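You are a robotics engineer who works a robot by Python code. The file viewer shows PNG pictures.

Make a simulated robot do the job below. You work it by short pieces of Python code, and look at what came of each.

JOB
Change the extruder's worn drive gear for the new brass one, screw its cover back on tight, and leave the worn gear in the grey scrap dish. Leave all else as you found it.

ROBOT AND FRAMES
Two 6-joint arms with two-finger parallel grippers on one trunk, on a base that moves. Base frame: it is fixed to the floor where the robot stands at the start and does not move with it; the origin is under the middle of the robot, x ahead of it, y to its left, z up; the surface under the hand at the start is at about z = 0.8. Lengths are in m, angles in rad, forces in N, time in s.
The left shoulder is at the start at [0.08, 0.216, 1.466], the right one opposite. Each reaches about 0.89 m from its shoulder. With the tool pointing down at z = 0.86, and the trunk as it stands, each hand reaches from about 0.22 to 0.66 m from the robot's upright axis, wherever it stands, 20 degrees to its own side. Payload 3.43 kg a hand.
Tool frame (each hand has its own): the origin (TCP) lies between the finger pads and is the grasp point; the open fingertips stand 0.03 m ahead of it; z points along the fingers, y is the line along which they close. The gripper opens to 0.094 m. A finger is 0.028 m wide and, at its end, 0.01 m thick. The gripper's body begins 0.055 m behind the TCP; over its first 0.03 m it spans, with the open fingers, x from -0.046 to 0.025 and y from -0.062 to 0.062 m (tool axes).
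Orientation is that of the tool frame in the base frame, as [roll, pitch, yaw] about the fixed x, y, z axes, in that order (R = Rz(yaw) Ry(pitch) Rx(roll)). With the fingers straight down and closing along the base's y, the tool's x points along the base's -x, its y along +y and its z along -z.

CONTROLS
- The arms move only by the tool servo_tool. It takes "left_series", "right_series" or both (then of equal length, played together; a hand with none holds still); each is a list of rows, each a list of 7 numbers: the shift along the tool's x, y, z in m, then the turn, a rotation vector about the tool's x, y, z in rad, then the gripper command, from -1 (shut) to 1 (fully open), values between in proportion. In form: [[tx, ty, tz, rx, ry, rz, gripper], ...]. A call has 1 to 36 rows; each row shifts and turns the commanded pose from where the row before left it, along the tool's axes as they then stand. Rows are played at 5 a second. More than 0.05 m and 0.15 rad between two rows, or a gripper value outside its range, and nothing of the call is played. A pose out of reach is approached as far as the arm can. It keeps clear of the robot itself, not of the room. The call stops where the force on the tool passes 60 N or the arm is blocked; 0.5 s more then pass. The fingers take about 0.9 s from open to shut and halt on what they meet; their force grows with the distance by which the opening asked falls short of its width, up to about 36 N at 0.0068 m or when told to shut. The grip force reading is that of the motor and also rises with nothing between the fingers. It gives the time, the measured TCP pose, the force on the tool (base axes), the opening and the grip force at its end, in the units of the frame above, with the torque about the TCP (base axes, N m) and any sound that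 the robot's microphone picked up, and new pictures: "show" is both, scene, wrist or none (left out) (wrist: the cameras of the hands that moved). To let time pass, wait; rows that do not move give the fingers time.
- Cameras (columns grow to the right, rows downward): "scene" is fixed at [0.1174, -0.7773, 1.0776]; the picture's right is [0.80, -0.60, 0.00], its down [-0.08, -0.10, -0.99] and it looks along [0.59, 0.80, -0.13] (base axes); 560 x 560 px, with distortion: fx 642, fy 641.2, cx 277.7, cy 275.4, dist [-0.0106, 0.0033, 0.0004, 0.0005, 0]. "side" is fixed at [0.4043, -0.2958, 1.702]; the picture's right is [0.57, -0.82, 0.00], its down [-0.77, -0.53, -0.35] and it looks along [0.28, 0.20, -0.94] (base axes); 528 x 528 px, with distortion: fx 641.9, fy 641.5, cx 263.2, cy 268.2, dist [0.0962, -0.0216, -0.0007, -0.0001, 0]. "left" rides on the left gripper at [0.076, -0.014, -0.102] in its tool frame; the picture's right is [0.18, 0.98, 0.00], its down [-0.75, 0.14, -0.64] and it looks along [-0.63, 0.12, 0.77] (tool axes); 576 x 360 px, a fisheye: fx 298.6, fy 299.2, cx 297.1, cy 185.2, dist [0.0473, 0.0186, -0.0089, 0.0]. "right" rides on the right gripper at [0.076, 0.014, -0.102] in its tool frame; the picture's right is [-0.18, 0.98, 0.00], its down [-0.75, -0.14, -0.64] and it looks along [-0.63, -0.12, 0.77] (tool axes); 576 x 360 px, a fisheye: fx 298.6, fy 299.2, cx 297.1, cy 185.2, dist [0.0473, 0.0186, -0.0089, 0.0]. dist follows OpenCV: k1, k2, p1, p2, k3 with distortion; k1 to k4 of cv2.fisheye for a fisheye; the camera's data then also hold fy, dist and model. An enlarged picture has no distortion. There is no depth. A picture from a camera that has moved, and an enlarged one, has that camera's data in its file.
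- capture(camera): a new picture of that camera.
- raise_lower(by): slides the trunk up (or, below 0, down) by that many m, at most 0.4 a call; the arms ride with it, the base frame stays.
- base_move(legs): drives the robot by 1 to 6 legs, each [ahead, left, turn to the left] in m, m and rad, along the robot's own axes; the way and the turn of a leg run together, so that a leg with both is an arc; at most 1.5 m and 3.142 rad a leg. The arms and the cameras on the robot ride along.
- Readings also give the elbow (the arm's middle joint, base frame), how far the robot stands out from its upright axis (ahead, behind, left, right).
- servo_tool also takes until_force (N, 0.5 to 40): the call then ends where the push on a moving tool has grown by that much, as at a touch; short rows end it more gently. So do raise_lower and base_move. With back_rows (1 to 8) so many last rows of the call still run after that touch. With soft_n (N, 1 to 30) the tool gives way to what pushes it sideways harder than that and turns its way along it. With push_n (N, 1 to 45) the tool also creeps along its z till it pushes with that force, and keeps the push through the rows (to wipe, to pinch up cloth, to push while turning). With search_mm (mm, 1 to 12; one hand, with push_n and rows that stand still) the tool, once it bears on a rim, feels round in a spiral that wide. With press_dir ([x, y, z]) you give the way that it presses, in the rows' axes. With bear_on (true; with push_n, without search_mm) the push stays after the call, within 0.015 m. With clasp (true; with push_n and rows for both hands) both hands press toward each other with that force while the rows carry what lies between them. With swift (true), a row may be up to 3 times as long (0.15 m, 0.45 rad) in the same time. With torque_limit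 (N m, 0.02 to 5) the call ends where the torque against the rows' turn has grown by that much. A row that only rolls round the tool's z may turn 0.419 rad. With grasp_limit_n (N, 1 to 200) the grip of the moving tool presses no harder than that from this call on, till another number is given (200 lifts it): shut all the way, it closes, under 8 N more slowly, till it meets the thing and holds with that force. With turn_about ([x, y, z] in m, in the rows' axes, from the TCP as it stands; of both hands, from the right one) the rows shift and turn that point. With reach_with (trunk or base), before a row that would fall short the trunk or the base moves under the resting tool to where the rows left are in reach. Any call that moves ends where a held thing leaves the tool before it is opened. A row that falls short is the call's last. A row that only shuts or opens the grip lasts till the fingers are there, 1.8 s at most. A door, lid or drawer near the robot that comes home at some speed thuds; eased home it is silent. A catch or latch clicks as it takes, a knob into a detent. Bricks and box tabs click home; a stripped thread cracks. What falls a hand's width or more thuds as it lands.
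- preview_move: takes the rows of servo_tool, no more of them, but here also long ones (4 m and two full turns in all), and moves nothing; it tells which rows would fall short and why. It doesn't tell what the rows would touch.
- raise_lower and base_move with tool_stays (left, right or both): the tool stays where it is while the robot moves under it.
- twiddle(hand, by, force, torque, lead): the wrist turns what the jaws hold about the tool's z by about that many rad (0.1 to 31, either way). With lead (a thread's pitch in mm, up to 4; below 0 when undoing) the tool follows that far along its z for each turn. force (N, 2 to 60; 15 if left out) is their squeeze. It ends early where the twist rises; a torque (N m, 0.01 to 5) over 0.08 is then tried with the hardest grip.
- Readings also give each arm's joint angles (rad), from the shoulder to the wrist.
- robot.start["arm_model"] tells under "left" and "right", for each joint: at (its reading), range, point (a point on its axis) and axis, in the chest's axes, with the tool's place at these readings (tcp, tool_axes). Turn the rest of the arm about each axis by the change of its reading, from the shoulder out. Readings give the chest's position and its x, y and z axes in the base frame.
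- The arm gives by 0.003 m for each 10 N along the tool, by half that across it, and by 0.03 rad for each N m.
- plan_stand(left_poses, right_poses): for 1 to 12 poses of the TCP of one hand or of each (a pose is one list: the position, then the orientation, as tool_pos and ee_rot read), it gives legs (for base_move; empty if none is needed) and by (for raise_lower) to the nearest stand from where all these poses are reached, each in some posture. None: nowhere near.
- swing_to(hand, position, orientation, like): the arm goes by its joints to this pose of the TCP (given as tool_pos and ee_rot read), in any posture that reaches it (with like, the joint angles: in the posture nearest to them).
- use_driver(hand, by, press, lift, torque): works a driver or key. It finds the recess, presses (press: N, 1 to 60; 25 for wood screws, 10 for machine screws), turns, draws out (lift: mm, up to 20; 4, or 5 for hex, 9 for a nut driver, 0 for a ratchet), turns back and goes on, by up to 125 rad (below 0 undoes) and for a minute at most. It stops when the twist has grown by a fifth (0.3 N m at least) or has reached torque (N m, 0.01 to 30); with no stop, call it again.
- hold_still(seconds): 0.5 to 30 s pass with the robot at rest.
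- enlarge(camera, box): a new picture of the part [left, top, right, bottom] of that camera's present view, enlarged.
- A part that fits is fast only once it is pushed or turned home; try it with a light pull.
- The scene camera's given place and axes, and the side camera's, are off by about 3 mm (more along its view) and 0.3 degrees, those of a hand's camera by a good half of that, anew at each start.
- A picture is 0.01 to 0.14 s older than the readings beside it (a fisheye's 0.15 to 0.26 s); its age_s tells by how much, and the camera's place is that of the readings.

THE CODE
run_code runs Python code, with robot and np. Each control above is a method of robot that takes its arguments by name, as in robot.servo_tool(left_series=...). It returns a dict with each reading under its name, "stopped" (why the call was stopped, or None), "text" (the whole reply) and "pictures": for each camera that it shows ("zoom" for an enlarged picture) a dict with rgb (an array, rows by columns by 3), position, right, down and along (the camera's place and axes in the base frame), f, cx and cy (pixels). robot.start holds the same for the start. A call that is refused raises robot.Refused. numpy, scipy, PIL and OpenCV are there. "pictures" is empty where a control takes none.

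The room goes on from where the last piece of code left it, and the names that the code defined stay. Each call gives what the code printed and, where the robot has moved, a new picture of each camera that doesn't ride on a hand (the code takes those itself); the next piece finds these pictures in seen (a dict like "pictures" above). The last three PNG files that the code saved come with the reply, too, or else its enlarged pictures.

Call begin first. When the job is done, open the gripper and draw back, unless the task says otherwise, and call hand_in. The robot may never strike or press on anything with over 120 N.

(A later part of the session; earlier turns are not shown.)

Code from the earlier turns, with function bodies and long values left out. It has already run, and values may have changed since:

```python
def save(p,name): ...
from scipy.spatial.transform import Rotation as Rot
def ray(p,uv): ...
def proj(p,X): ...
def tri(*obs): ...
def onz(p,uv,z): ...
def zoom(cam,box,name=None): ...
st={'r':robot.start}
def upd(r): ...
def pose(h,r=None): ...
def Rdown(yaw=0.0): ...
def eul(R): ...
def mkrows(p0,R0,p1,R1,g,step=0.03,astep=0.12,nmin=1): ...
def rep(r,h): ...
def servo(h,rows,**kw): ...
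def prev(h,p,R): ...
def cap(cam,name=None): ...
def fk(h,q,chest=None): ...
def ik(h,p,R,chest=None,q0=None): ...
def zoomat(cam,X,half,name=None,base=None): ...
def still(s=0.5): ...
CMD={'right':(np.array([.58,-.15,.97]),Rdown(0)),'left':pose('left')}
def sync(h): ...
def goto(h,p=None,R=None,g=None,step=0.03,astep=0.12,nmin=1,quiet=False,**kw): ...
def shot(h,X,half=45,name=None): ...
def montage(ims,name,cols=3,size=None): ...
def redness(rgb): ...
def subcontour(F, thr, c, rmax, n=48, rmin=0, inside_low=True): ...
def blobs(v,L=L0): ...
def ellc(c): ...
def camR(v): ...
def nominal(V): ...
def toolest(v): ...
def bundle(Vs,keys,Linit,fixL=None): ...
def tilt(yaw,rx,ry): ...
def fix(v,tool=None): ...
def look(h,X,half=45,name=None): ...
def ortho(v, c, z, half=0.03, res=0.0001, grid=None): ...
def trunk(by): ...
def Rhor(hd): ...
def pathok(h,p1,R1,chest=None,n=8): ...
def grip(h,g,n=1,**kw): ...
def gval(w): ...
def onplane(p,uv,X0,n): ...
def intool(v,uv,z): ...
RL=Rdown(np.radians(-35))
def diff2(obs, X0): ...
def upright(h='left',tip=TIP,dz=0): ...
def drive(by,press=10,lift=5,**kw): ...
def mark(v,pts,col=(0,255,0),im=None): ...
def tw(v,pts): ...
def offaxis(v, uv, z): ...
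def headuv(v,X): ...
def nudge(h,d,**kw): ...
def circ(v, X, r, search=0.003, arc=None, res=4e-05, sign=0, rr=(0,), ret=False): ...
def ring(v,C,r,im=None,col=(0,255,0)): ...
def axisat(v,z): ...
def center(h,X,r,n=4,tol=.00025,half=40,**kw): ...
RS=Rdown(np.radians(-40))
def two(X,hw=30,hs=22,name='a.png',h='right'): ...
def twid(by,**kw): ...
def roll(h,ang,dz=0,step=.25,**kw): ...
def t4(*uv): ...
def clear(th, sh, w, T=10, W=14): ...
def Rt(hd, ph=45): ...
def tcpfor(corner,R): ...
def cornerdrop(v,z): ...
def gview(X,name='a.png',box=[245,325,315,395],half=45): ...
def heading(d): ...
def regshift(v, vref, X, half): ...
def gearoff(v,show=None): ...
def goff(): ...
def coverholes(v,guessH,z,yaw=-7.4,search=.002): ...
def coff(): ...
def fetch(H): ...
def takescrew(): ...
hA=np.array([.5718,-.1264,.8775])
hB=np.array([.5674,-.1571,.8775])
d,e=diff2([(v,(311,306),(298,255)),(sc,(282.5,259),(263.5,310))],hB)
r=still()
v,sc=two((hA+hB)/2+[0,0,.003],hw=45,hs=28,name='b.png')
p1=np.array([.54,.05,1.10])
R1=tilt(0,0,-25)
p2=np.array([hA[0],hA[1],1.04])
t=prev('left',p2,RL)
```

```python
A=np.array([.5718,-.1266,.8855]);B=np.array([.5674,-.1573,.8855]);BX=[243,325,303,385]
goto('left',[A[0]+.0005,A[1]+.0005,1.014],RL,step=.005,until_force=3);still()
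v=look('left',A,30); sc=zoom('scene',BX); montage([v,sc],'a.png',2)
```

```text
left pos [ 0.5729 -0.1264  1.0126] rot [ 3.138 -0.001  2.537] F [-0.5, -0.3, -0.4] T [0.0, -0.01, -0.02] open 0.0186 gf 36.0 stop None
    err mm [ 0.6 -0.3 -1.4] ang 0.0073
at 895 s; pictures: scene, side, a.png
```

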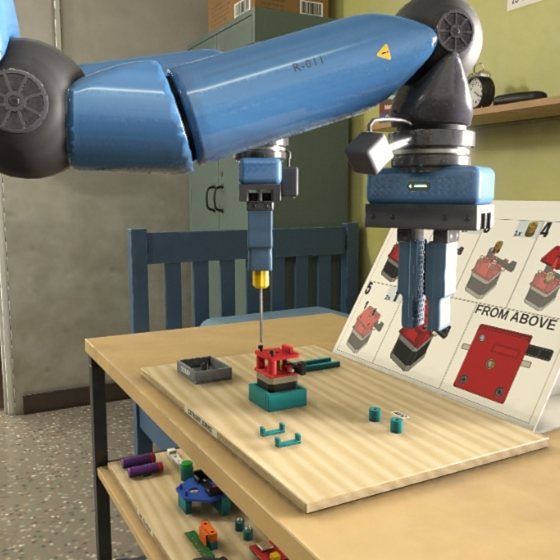

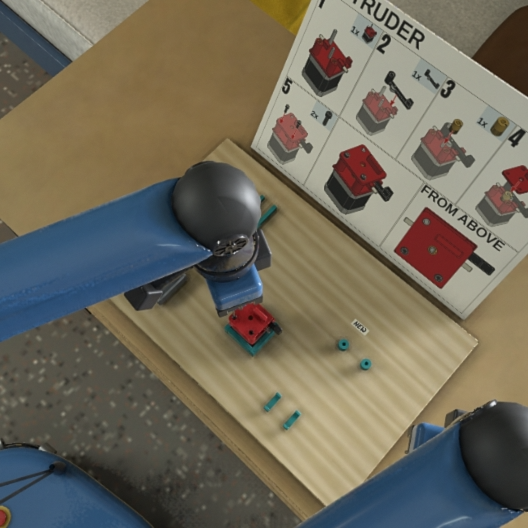

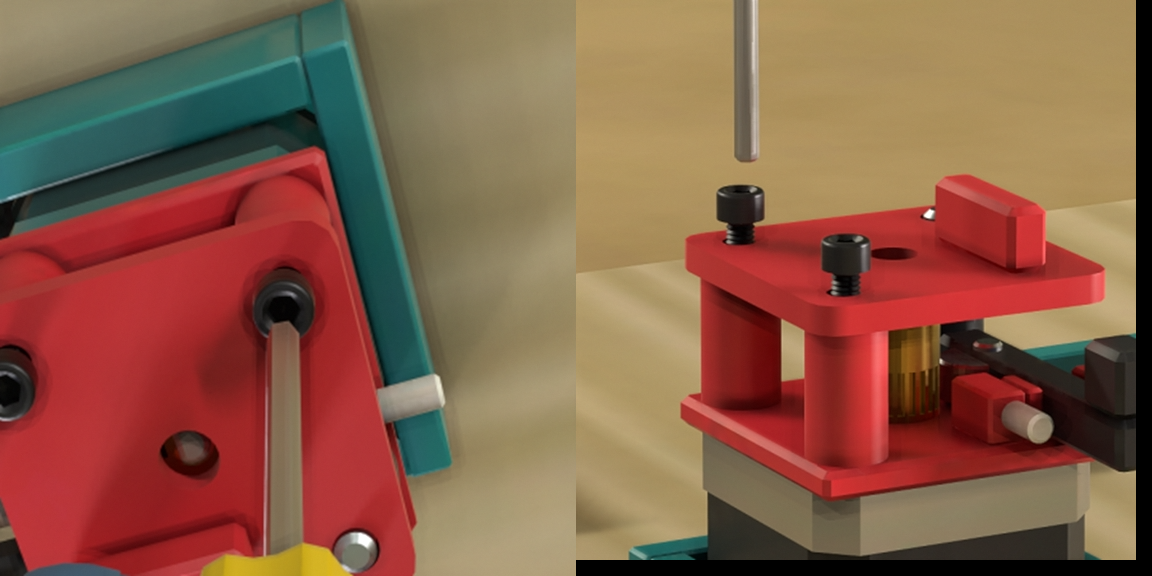

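```python
d,e=diff2([(v,(285,329),(283,307)),(sc,(171,159),(165,190))],A);print(d,e)
nudge('left',[-d[0],-d[1],.0005]);still()
v=look('left',A,30); s0=zoom('scene',BX)
r=drive(12.5)
v=look('left',A,30); sc=zoom('scene',BX); montage([s0,sc,v],'a.png',3)
```

```text
[ 0.0009 -0.0002  0.0042] [0.05, 0.05]
left pos [ 0.5712 -0.1268  1.012 ] rot [ 3.141 -0.003  0.091] F [-0.5, 0.1, 0.0] T [-0.01, -0.03, -0.01] open 0.0186 gf 36.4 stop None
turned: 3.526 | dt 69.4 wall 141
at 965 s; pictures: scene, side, a.png
```

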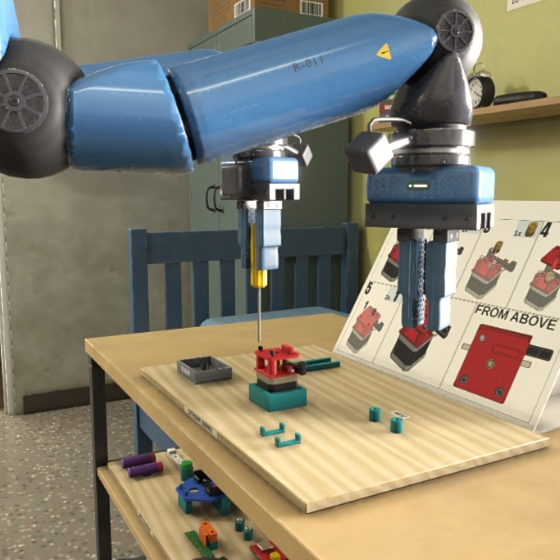

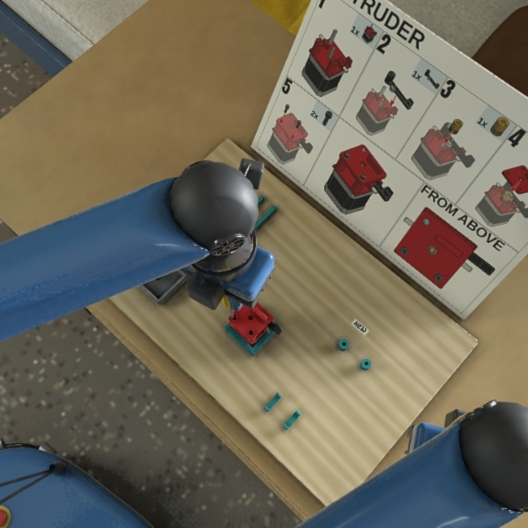

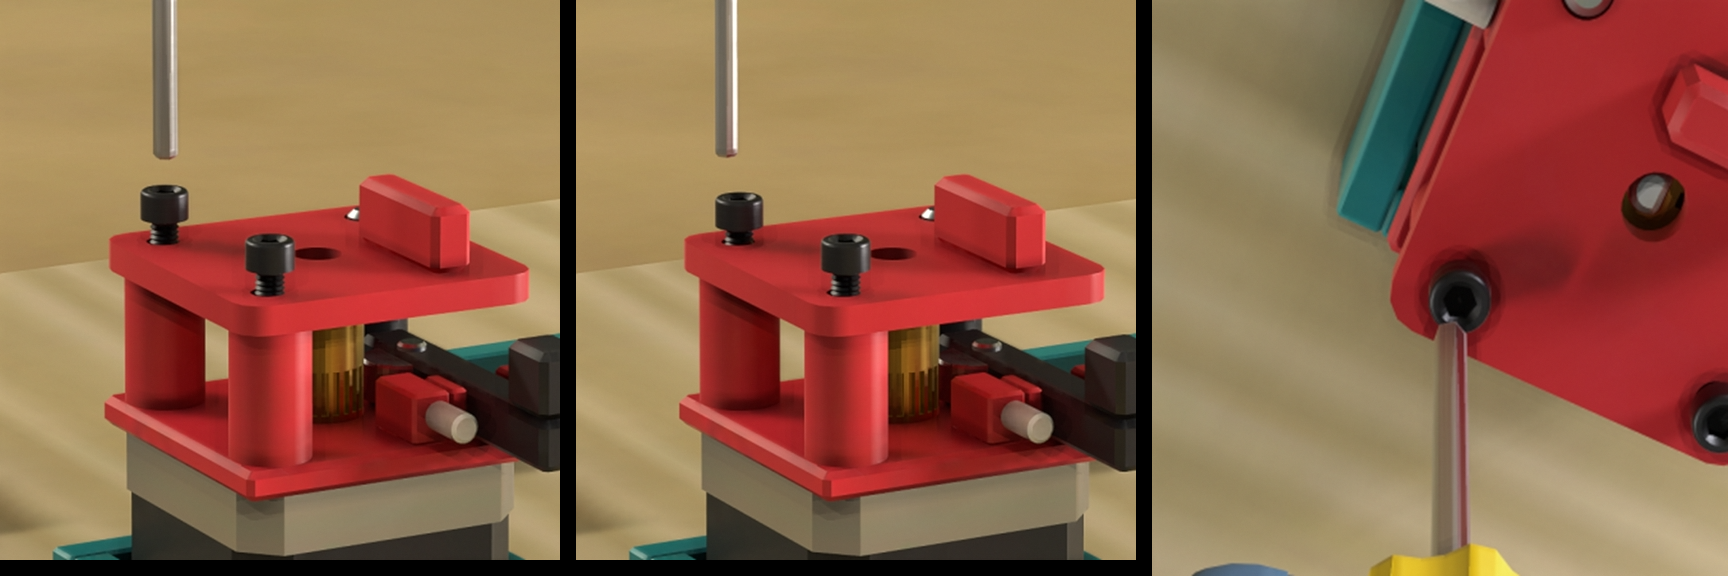

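```python
goto('left',[A[0],A[1],1.016],RL,quiet=True);still()
v=look('left',A,30)
TIP=np.array([-.0007,.0002,.123])
def aim(X,gap=.005,n=3):
    X=np.array(X,float)
    p=X-RL@TIP+[0,0,.008];
    if np.linalg.norm((CMD['left'][0]-p)[:2])>.006 or abs(Rot.from_matrix(CMD['left'][1].T@RL).magnitude())>.05:
        nudge('left',[0,0,max(0,p[2]-CMD['left'][0][2])]);goto('left',p,RL,quiet=True,astep=.14)
    for i in range(n):
        still();v=look('left',X,30);C=circ(v,X,.0031,search=.003,arc=130,sign=1);t=tw(v,[TIP])[0];d=C-t
        print('  tip off',np.round(d*1000,2))
        if np.linalg.norm(d[:2])<.0005 and abs(-d[2]-gap)<.002: break
        if i<n-1: nudge('left',[d[0]*.8,d[1]*.8,d[2]+gap],nmin=2)
    return ring(v,C,.0031,mark(v,[t])),zoom('scene',BX),C
A[2]=.8845
im,s0,C=aim(A);montage([im,s0],'a.png',2)
```

```text
tip off [  0.82  -1.07 -10.21]
  tip off [ 0.01  0.51 -4.97]
  tip off [-0.11  0.55 -4.97]
at 973 s; pictures: scene, side, a.png
```

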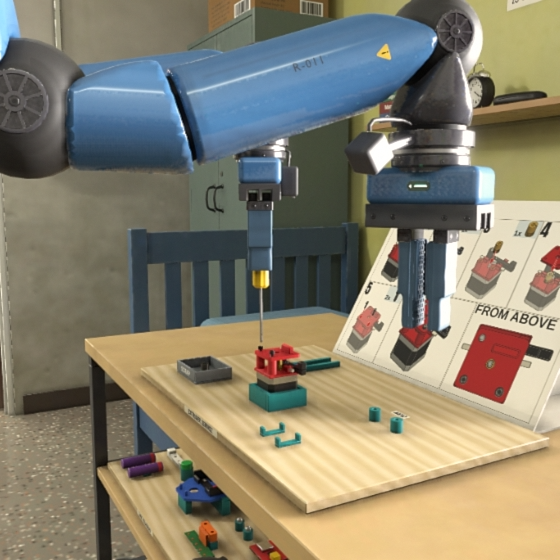

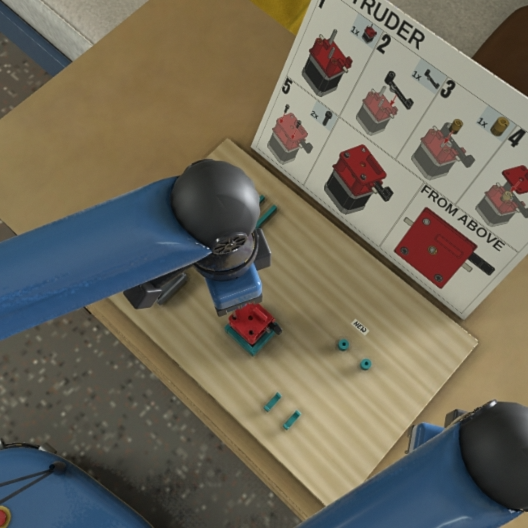

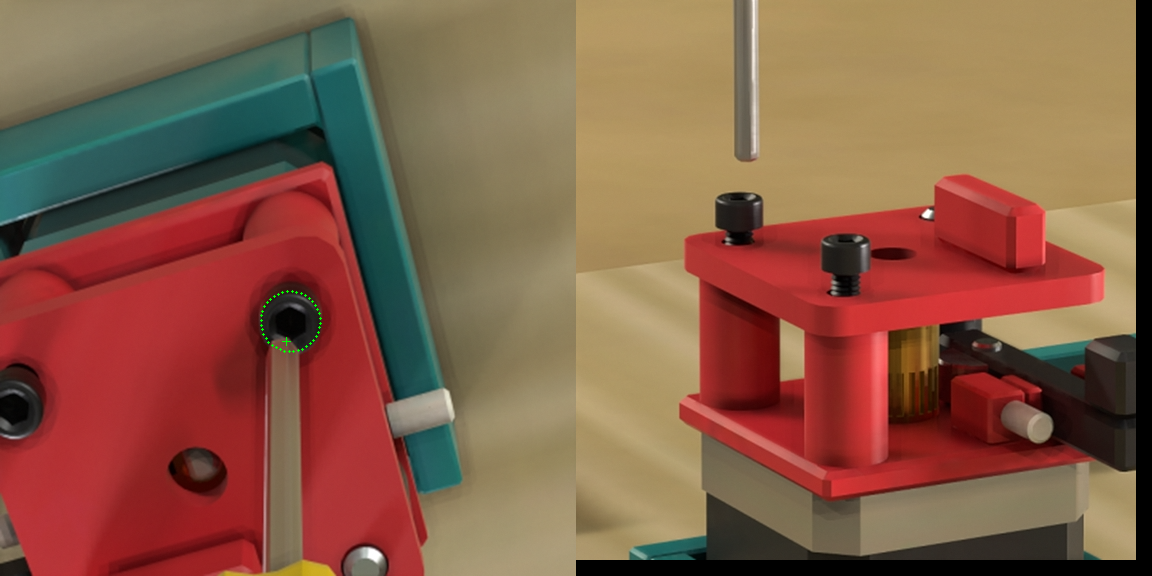

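```python
TIP=np.array([-.0012,-.0001,.123])
im,s0,C=aim(A)
r=drive(14)
v=look('left',A,30); sc=zoom('scene',BX); montage([s0,sc,v],'a.png',3)
```

```text
tip off [-0.35  1.09 -4.97]
  tip off [-0.45 -0.17 -4.14]
left pos [ 0.5718 -0.1276  1.0047] rot [ 3.138 -0.014  1.618] F [1.1, 0.4, -1.1] T [-0.1, -0.07, 0.01] open 0.0186 gf 35.7 stop None
turned: 13.98 | dt 54.8 wall 141
at 1029 s; pictures: scene, side, a.png
```

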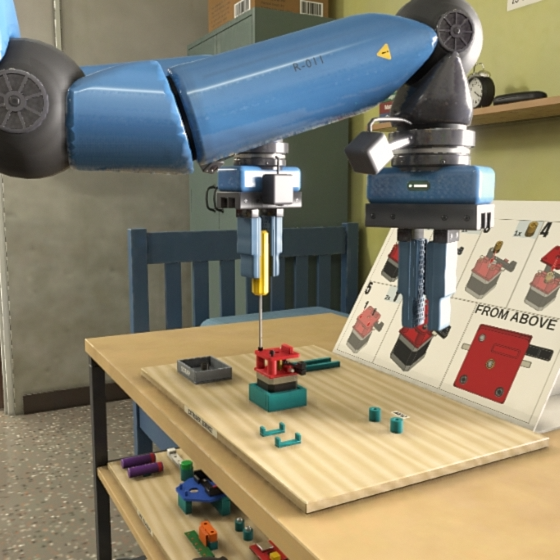

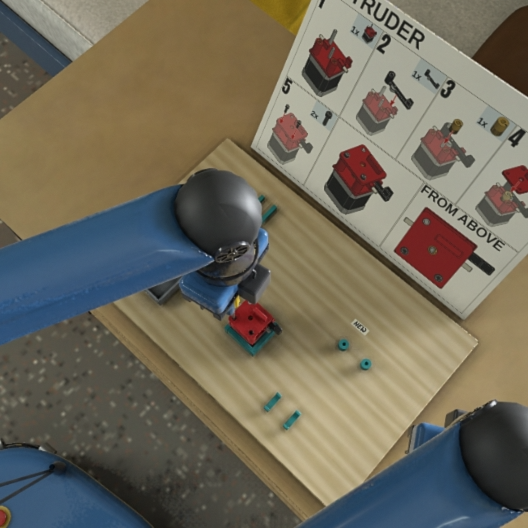

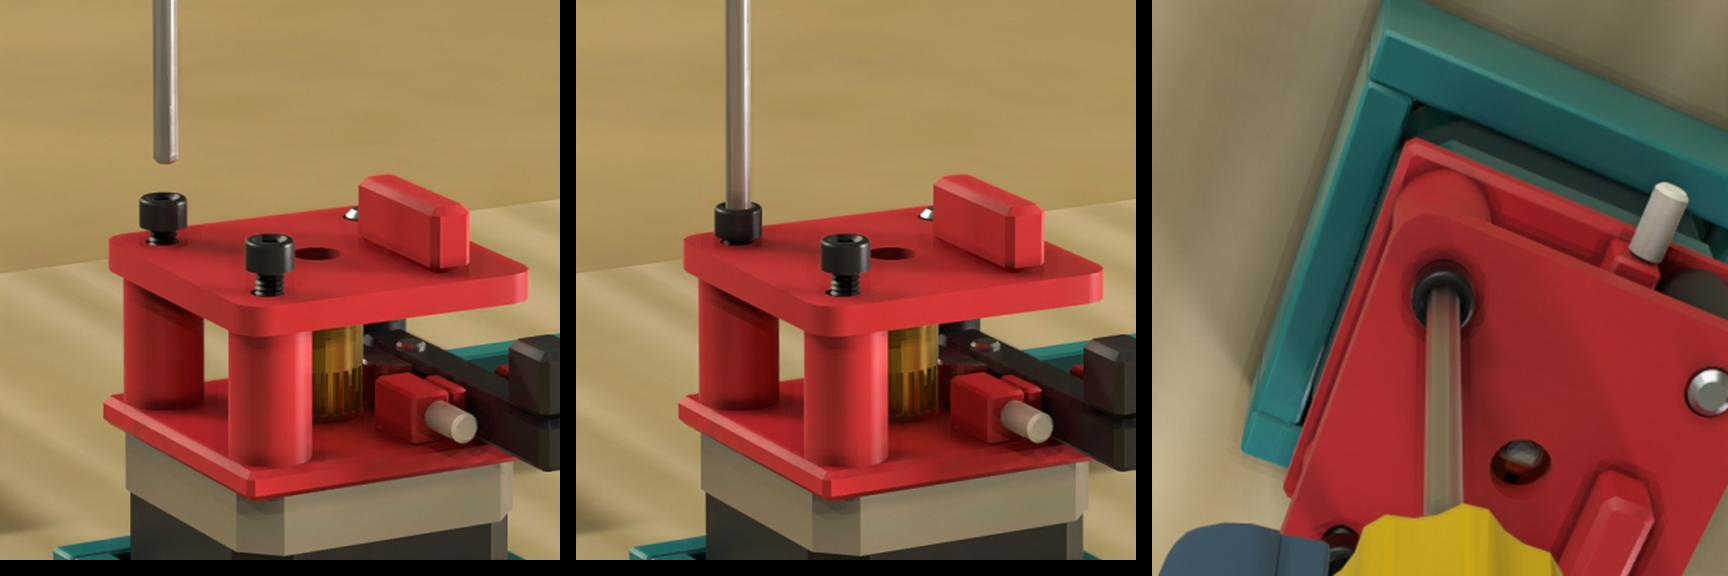

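```python
nudge('left',[0,0,.014],step=.003,until_force=5)
im,s0,C=aim(B)
montage([im,s0],'b.png',2)
r=drive(19)
v=look('left',B,30); sc=zoom('scene',BX); montage([sc,v],'a.png',2)
```

```text
tip off [ 0.73 -1.44 -6.57]
  tip off [-0.43 -0.76 -4.95]
  tip off [ 0.21  0.03 -5.22]
left pos [ 0.5676 -0.1571  1.0052] rot [-3.141 -0.009  2.164] F [1.2, -0.3, 0.0] T [0.04, -0.14, 0.02] open 0.0186 gf 36.0 stop the bit has found no recess
turned: 0.0
stopped: the bit has found no recess | dt 62.7 wall 140
at 1098 s; pictures: scene, side, b.png, a.png
```

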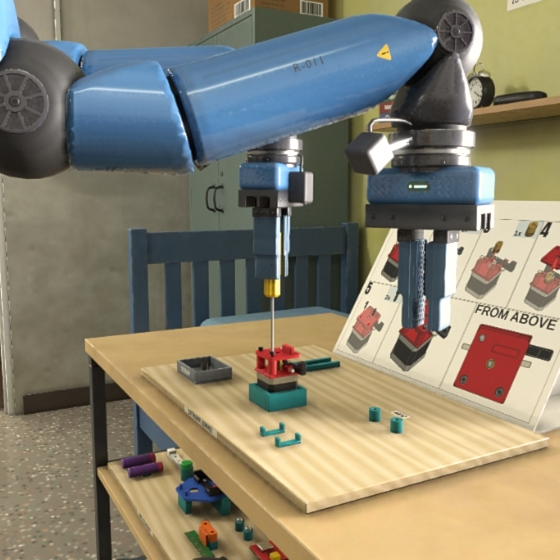

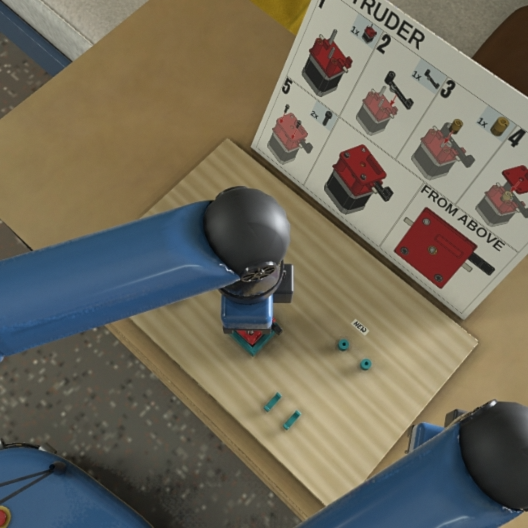

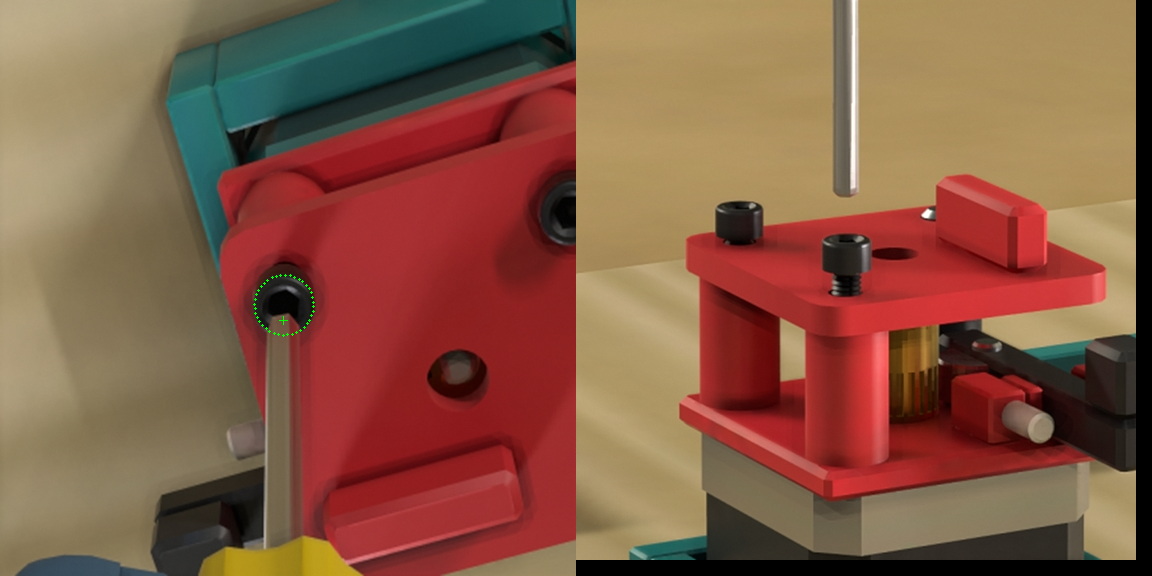

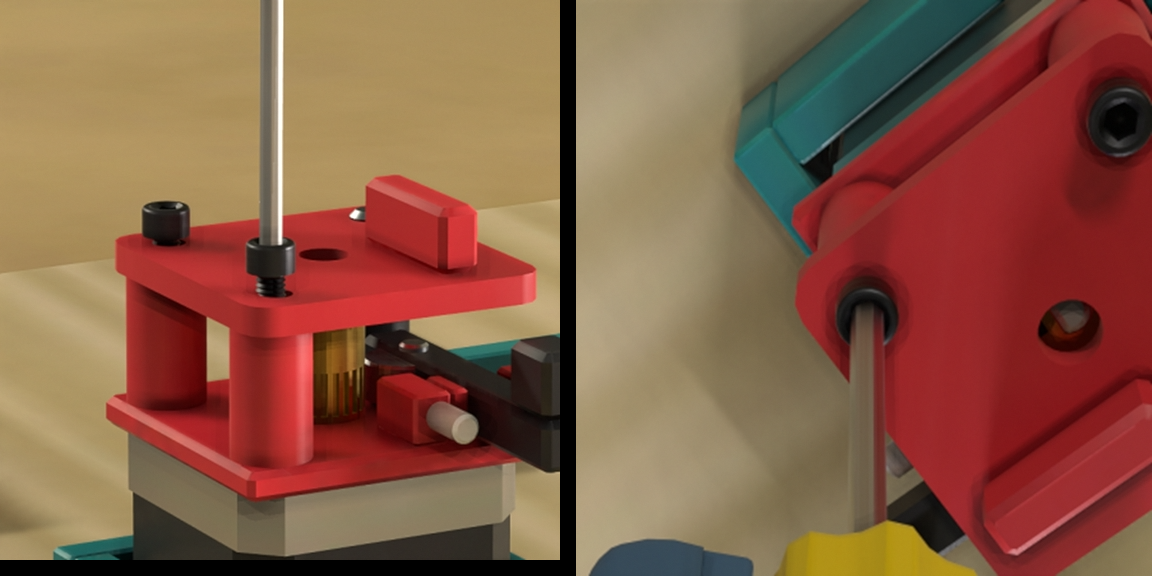

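```python
nudge('left',[0,0,.010],step=.002,until_force=5,quiet=False)
B[2]=.885
im,s0,C=aim(B)
r=drive(19)
v=look('left',B,30); sc=zoom('scene',BX); montage([s0,sc,v],'a.png',3)
```

```text
left pos [ 0.5672 -0.1572  1.0144] rot [-3.135 -0.011  2.164] F [0.6, -0.4, 0.2] T [0.01, -0.04, 0.03] open 0.0186 gf 35.4 stop None
    err mm [-0.4 -0.1 -0.8] ang 0.0063
  tip off [ 1.23  0.37 -7.5 ]
  tip off [ 0.09 -0.25 -5.4 ]
left pos [ 0.5675 -0.1576  1.0094] rot [-3.141 -0.009  0.168] F [-0.1, 0.0, -0.7] T [0.03, 0.02, -0.01] open 0.0186 gf 35.9 stop None
turned: 13.177 | dt 57.6 wall 100
at 1161 s; pictures: scene, side, a.png
```

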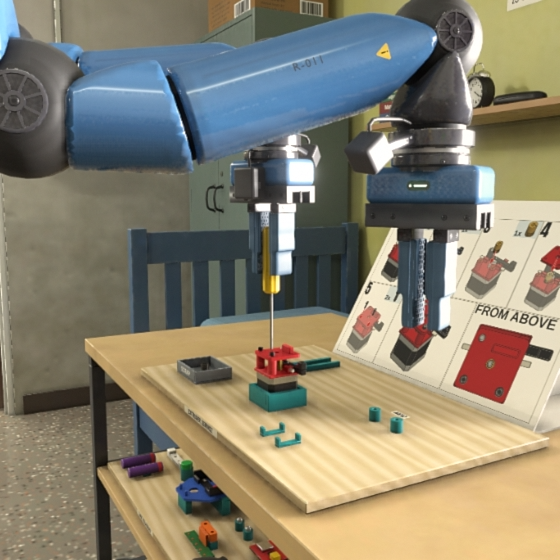

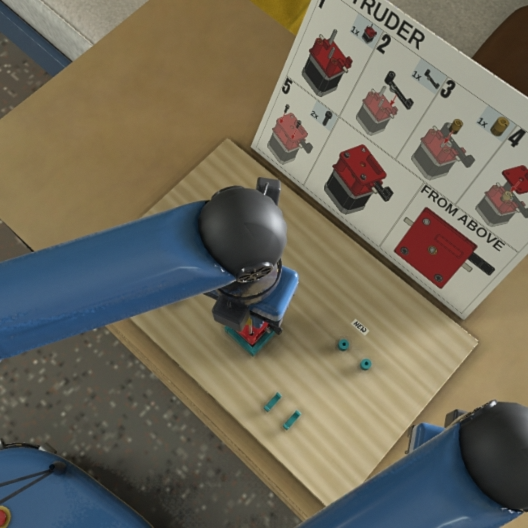

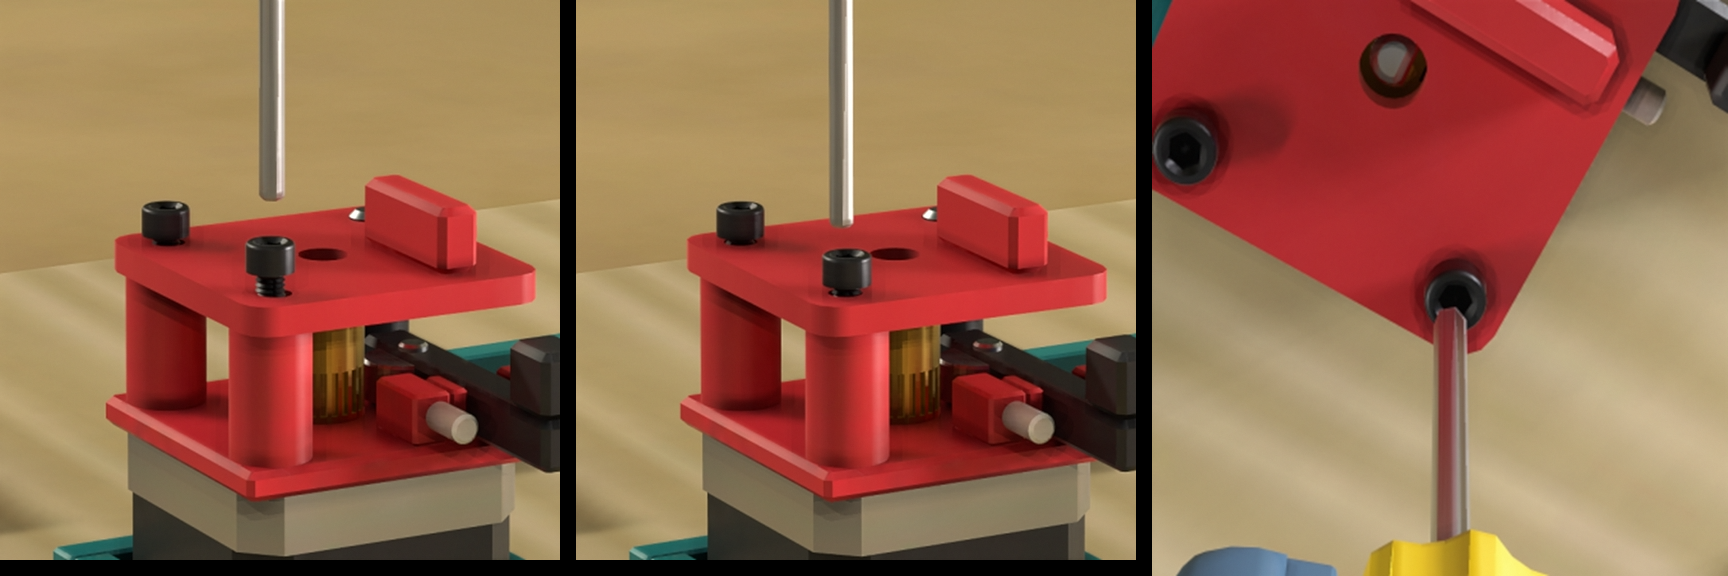

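```python
B[2]=.883
im,s0,C=aim(B)
r=drive(19)
print(r['text'][-300:])
v=look('left',B,30); sc=zoom('scene',BX); montage([s0,sc,v],'a.png',3)
```

```text
tip off [ 0.26 -0.17 -8.03]
  tip off [ 0.18 -0.46 -5.46]
left pos [ 0.5682 -0.1566  1.0065] rot [-3.138 -0.006  0.123] F [0.9, 1.2, -4.5] T [0.11, -0.12, 0.0] open 0.0186 gf 36.3 stop None
turned: 15.149 | dt 59.9 wall 162
ow: [0.2507, -0.2913, 1.1376]
trunk travel left (down, up): [-0.78, 0.06]
robot x, y, heading: [0.0016, 0.0001, -0.001]
stands out: [0.671, 0.332, 0.313, 0.474]
chest position: [0.001, 0.0011, 1.4475]
chest axes: [[1.0, 0.0002, -0.0011], [-0.0002, 1.0, 0.0001], [0.0011, -0.0001, 1.0]]
turned: 15.149
at 1227 s; pictures: scene, side, a.png
```

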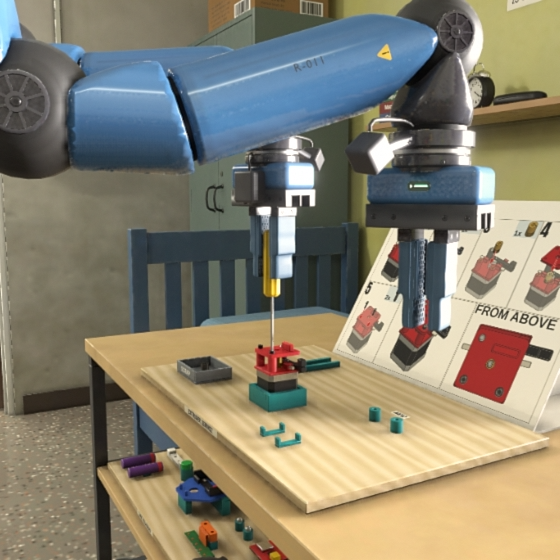

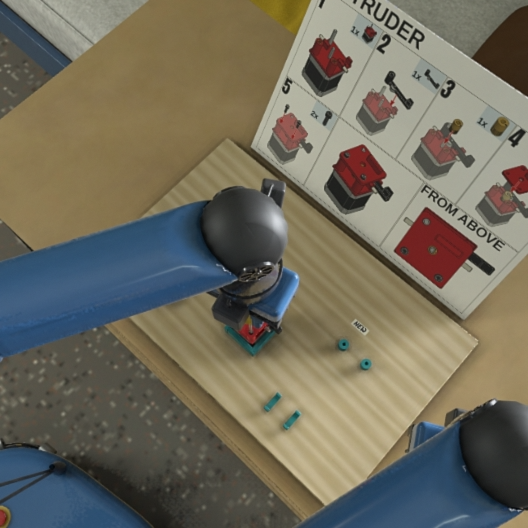

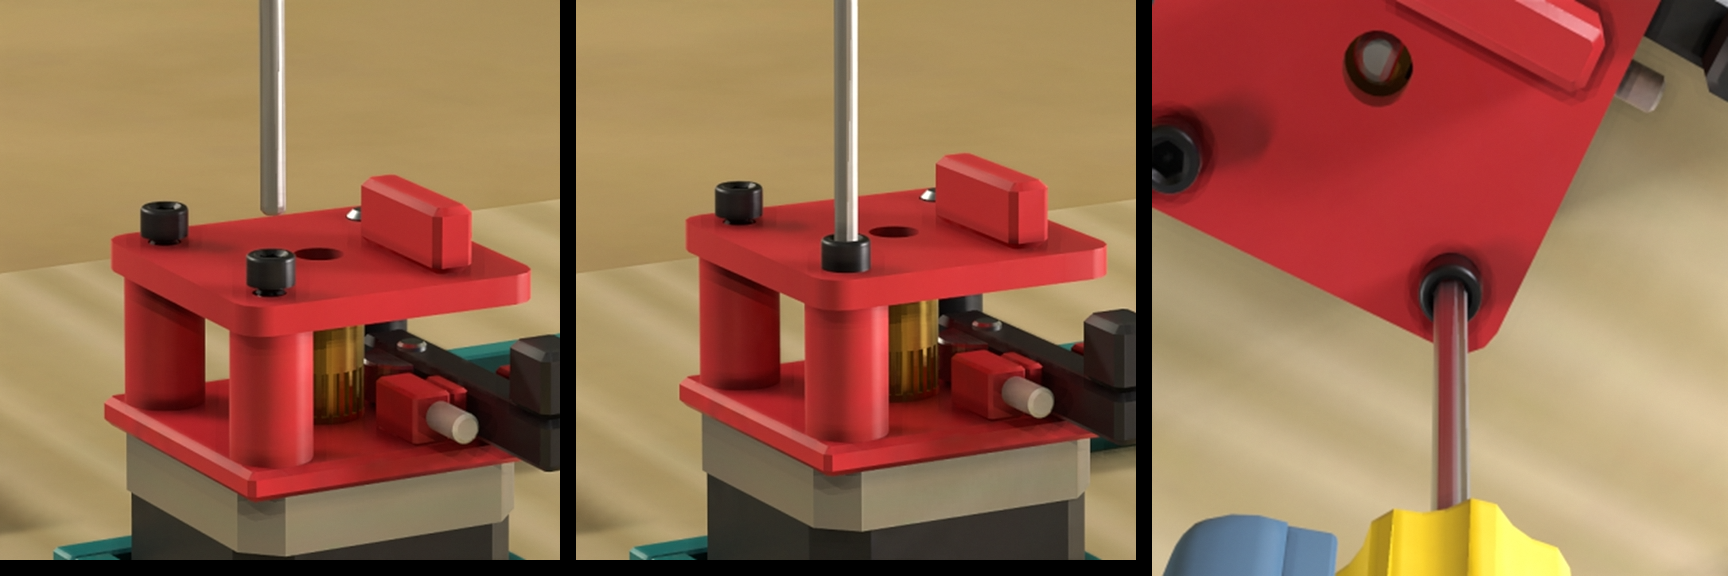

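```python
print(st['r']['left_joint angles'])
r=nudge('left',[0,0,-.007],step=.0007,until_force=7,quiet=False);r=still(1);rep(r,'left')
v=look('left',B,30); sc=zoom('scene',BX); montage([sc,v],'a.png',2)
```

```text
[-0.654, 0.841, 0.0, 0.777, -0.007, -1.614, -2.367]
left pos [ 0.5696 -0.1564  1.0035] rot [ 3.138 -0.004  0.122] F [1.2, -1.2, 2.6] T [-0.1, -0.1, 0.0] open 0.0186 gf 36.0 stop None
    err mm [1.4 0.2 4. ] ang 0.0075
left pos [ 0.5697 -0.1564  1.0034] rot [ 3.138 -0.004  0.122] F [0.3, -0.4, 2.1] T [-0.11, -0.08, -0.01] open 0.0186 gf 36.3 stop None
at 1230 s; pictures: scene, side, a.png
```

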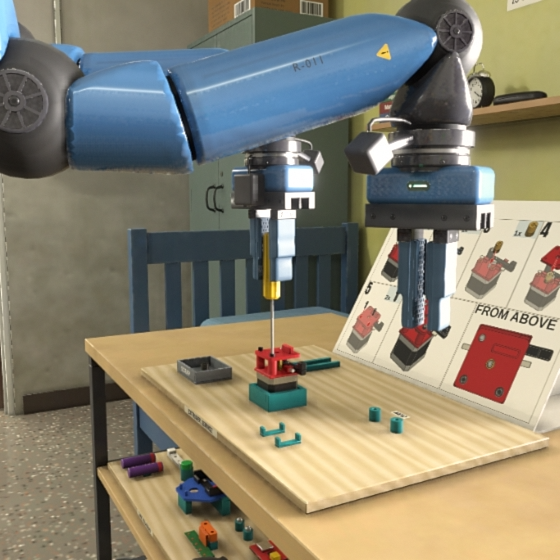

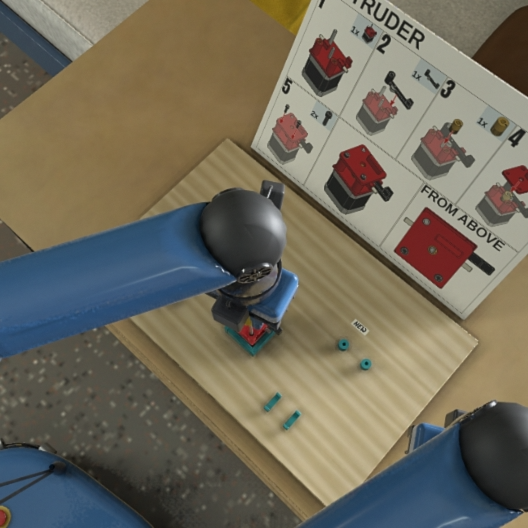

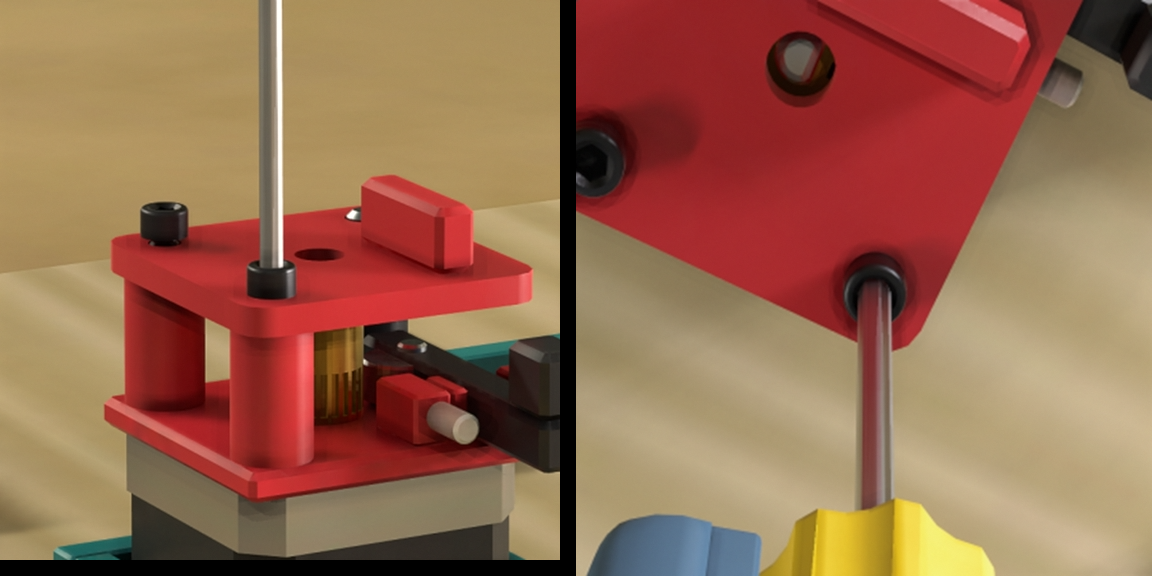

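```python
sync('left')
def turn(ang,step=.05,**kw):
    n=max(1,int(np.ceil(abs(ang)/step)))
    r=servo('left',[[0,0,0,0,0,ang/n,-1]]*n+[[0,0,0,0,0,0,-1]]*2,turn_about=[float(x) for x in TIP],**kw);sync('left');return r
nudge('left',[0,0,-.001])
for i in range(8):
    r=turn(.06,step=.03,torque_limit=.35);r2=still()
    print(i,r2['left_joint angles'][6],r2['left_ee_rot'][2],'F',r2['left_wrist_force'],'T',r2['left_torque'],r['stopped'],[l for l in r['text'].split('\n') if 'sound' in l])
    if r['stopped'] or r2['left_torque'][2]>.25: break
v=look('left',B,30); sc=zoom('scene',BX); montage([sc,v],'a.png',2)
```

```text
0 -2.426 0.063 F [-0.5, 0.2, 4.0] T [-0.02, 0.01, -0.01] None []
1 -2.485 0.002 F [0.1, -0.5, 4.5] T [-0.02, -0.02, 0.0] None []
2 -2.546 -0.059 F [0.1, -0.7, 4.1] T [-0.04, -0.02, 0.0] None []
3 -2.606 -0.119 F [0.6, -0.9, 3.2] T [-0.03, -0.03, 0.0] None []
4 -2.669 -0.182 F [-0.4, -0.2, 3.9] T [0.05, -0.03, -0.01] None []
5 -2.724 -0.238 F [-0.1, 0.0, 4.5] T [0.01, 0.04, 0.01] None []
6 -2.784 -0.298 F [-0.3, -0.4, 3.9] T [-0.03, 0.04, 0.01] None []
7 -2.843 -0.358 F [0.4, 0.4, 2.6] T [-0.02, -0.06, -0.01] None []
at 1242 s; pictures: scene, side, a.png
```

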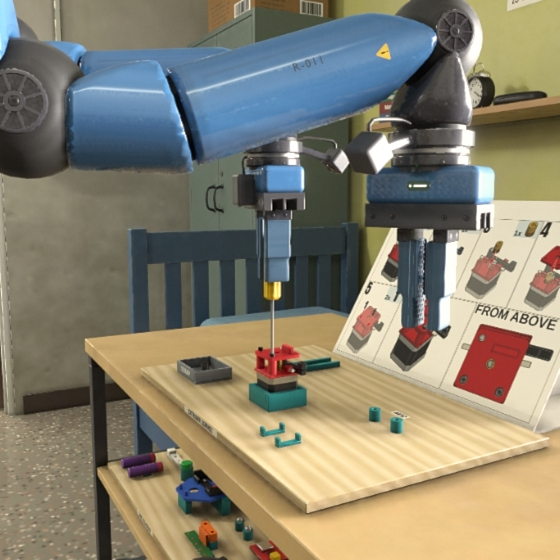

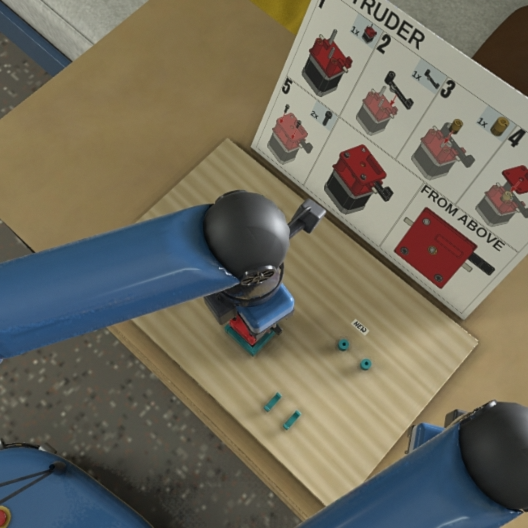

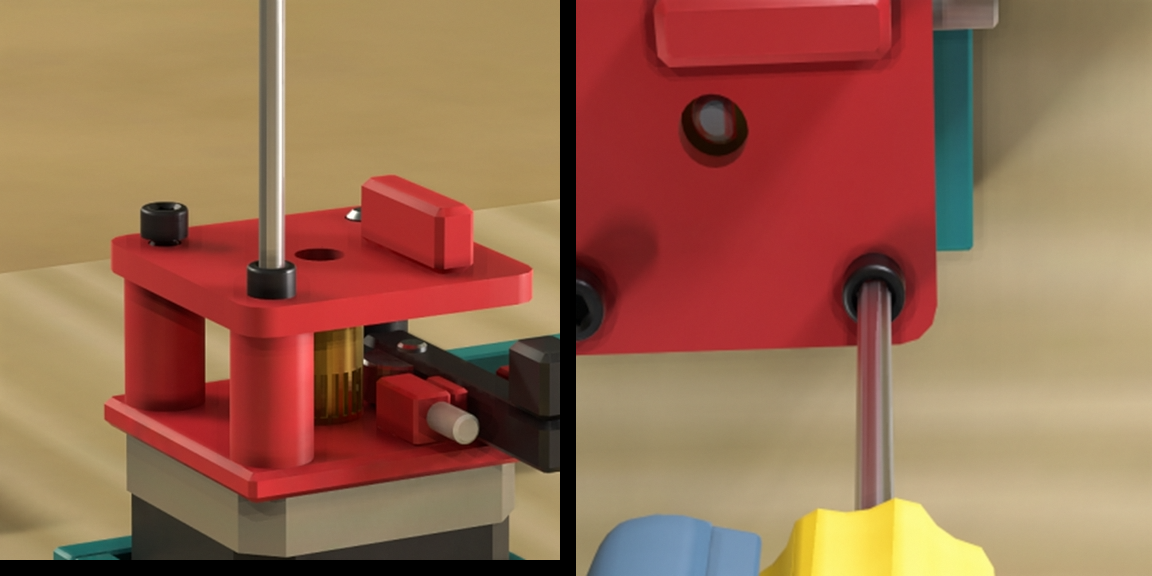

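```python
turn(-.08,step=.04)
r=nudge('left',[0,0,.011],step=.001,quiet=False);r=still();rep(r,'left')
s1=zoom('scene',BX)
if r['left_wrist_force'][2]>-2:
    B[2]=.8815
    im,s0,C=aim(B)
    r=drive(10)
    print(r['text'][-200:])
v=look('left',B,30); sc=zoom('scene',BX); montage([s1,sc,v],'a.png',3)
```

```text
left pos [ 0.5673 -0.1591  1.0115] rot [-3.135 -0.004 -0.281] F [0.1, -0.5, -1.0] T [0.0, -0.02, 0.01] open 0.0186 gf 36.0 stop None
    err mm [-2.3  1.1 -0.6] ang 0.002
left pos [ 0.5673 -0.1591  1.0114] rot [-3.135 -0.004 -0.281] F [-0.2, 0.9, -0.6] T [0.0, 0.03, -0.02] open 0.0186 gf 35.8 stop None
  tip off [ 2.01 -2.5  -6.44]
  tip off [ 0.78 -0.53 -5.38]
  tip off [-1.1   0.68 -6.35]
left pos [ 0.5695 -0.1568  1.0021] rot [-3.137 -0.019  2.756] F [-1.2, -0.2, -0.6] T [0.0, 0.09, -0.03] open 0.0186 gf 35.7 stop the bit has found no recess
turned: 0.0
stopped: the bit has found no recess | dt 62.9 wall 229
t: [0.628, 0.332, 0.313, 0.474]
chest position: [0.0014, -0.0003, 1.4484]
chest axes: [[1.0, 0.0, -0.0004], [0.0, 1.0, 0.0002], [0.0004, -0.0002, 1.0]]
turned: 0.0
stopped: the bit has found no recess
at 1316 s; pictures: scene, side, a.png
```

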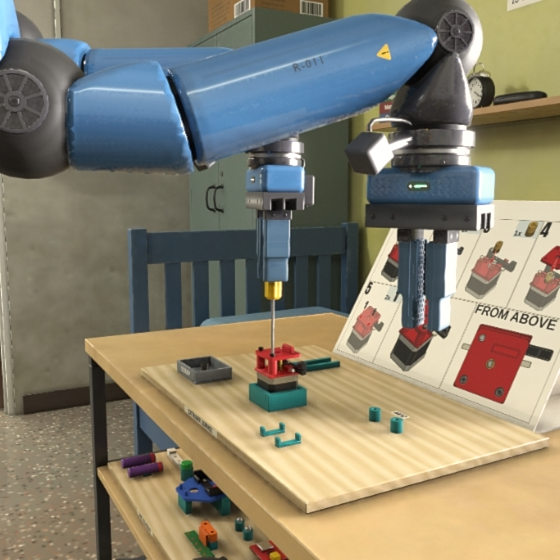

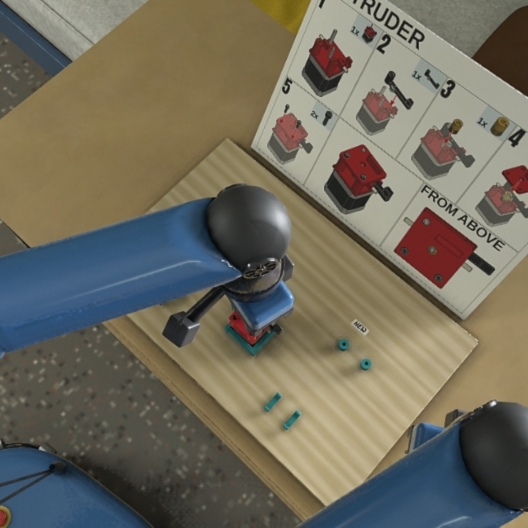

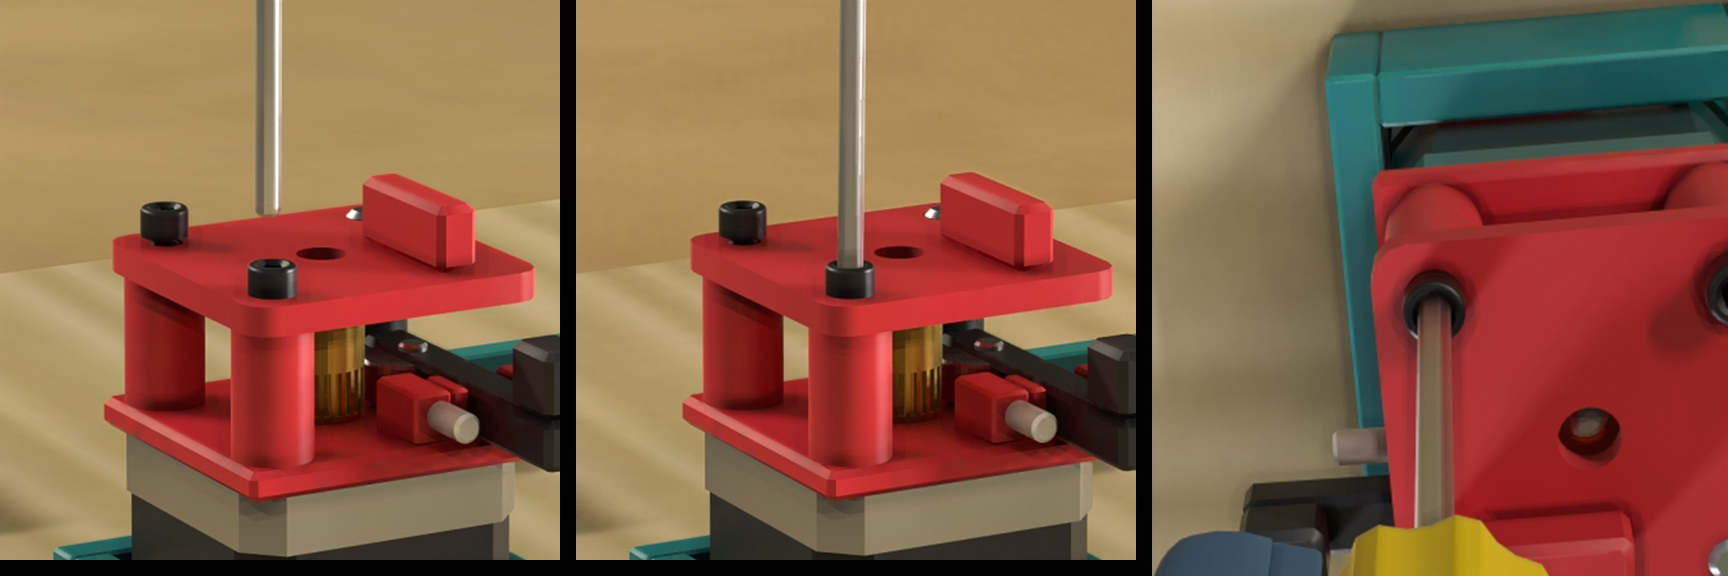

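```python
upright(tip=TIP);r=still();rep(r,'left')
def snd(r): return [l for l in r['text'].split('\n') if any(w in l.lower() for w in ('sound','crack','click','heard'))]
for i in range(14):
    if st['r']['left_joint angles'][6]<-2.7: break
    r=turn(.2,step=.04,torque_limit=.15,push_n=7)
    print(i,r['left_joint angles'][6],np.array(r['left_tool_pos']),'F',r['left_wrist_force'],'T',r['left_torque'],r['stopped'],snd(r))
    if r['stopped'] or r['left_torque'][2]>.12: break
v=look('left',B,30); sc=zoom('scene',BX); montage([sc,v],'a.png',2)
```

```text
left pos [ 0.5666 -0.1569  1.002 ] rot [-3.14  -0.002  2.756] F [-0.7, -0.9, 0.8] T [-0.01, 0.02, 0.01] open 0.0186 gf 36.0 stop None
0 0.073 [ 0.5664 -0.1569  1.002 ] F [-1.3, 1.0, 7.7] T [0.12, 0.03, 0.0] None []
1 -0.133 [ 0.5685 -0.1562  1.0022] F [-0.7, 0.4, 6.0] T [0.11, 0.11, 0.01] None []
2 -0.33 [ 0.5686 -0.1564  1.0022] F [-1.4, 1.4, 8.3] T [0.16, 0.12, 0.04] None []
3 -0.536 [ 0.5684 -0.1559  1.0007] F [0.2, 1.3, 7.7] T [0.09, 0.12, 0.01] None []
4 -0.733 [ 0.5664 -0.1557  1.0018] F [-0.5, -0.1, 5.9] T [0.08, 0.05, 0.03] None []
5 -0.934 [ 0.5689 -0.1547  1.002 ] F [-0.7, 0.5, 6.2] T [0.07, 0.05, 0.02] None []
6 -1.133 [ 0.5696 -0.155   1.0033] F [-2.5, 1.3, 6.8] T [0.14, 0.15, 0.02] None []
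7 -1.332 [ 0.57   -0.1553  1.0033] F [-0.4, 0.8, 6.9] T [0.12, 0.16, 0.04] None []
8 -1.534 [ 0.5694 -0.1569  1.0014] F [-0.4, 1.1, 6.7] T [0.1, 0.15, 0.01] None []
9 -1.733 [ 0.5694 -0.1565  1.0017] F [0.8, -0.4, 5.1] T [0.02, -0.01, -0.01] None []
10 -1.927 [ 0.5687 -0.1561  1.0007] F [-0.1, 1.5, 7.6] T [0.1, 0.01, 0.02] None []
11 -2.135 [ 0.5696 -0.1579  1.0019] F [-0.6, 0.7, 5.7] T [0.02, 0.04, -0.04] None []
12 -2.332 [ 0.5696 -0.1581  1.0024] F [0.0, 0.3, 6.6] T [0.07, 0.0, 0.0] None []
13 -2.527 [ 0.5681 -0.1572  1.0017] F [-1.0, 0.9, 5.9] T [0.06, 0.06, 0.0] None []
at 1340 s; pictures: scene, side, a.png
```

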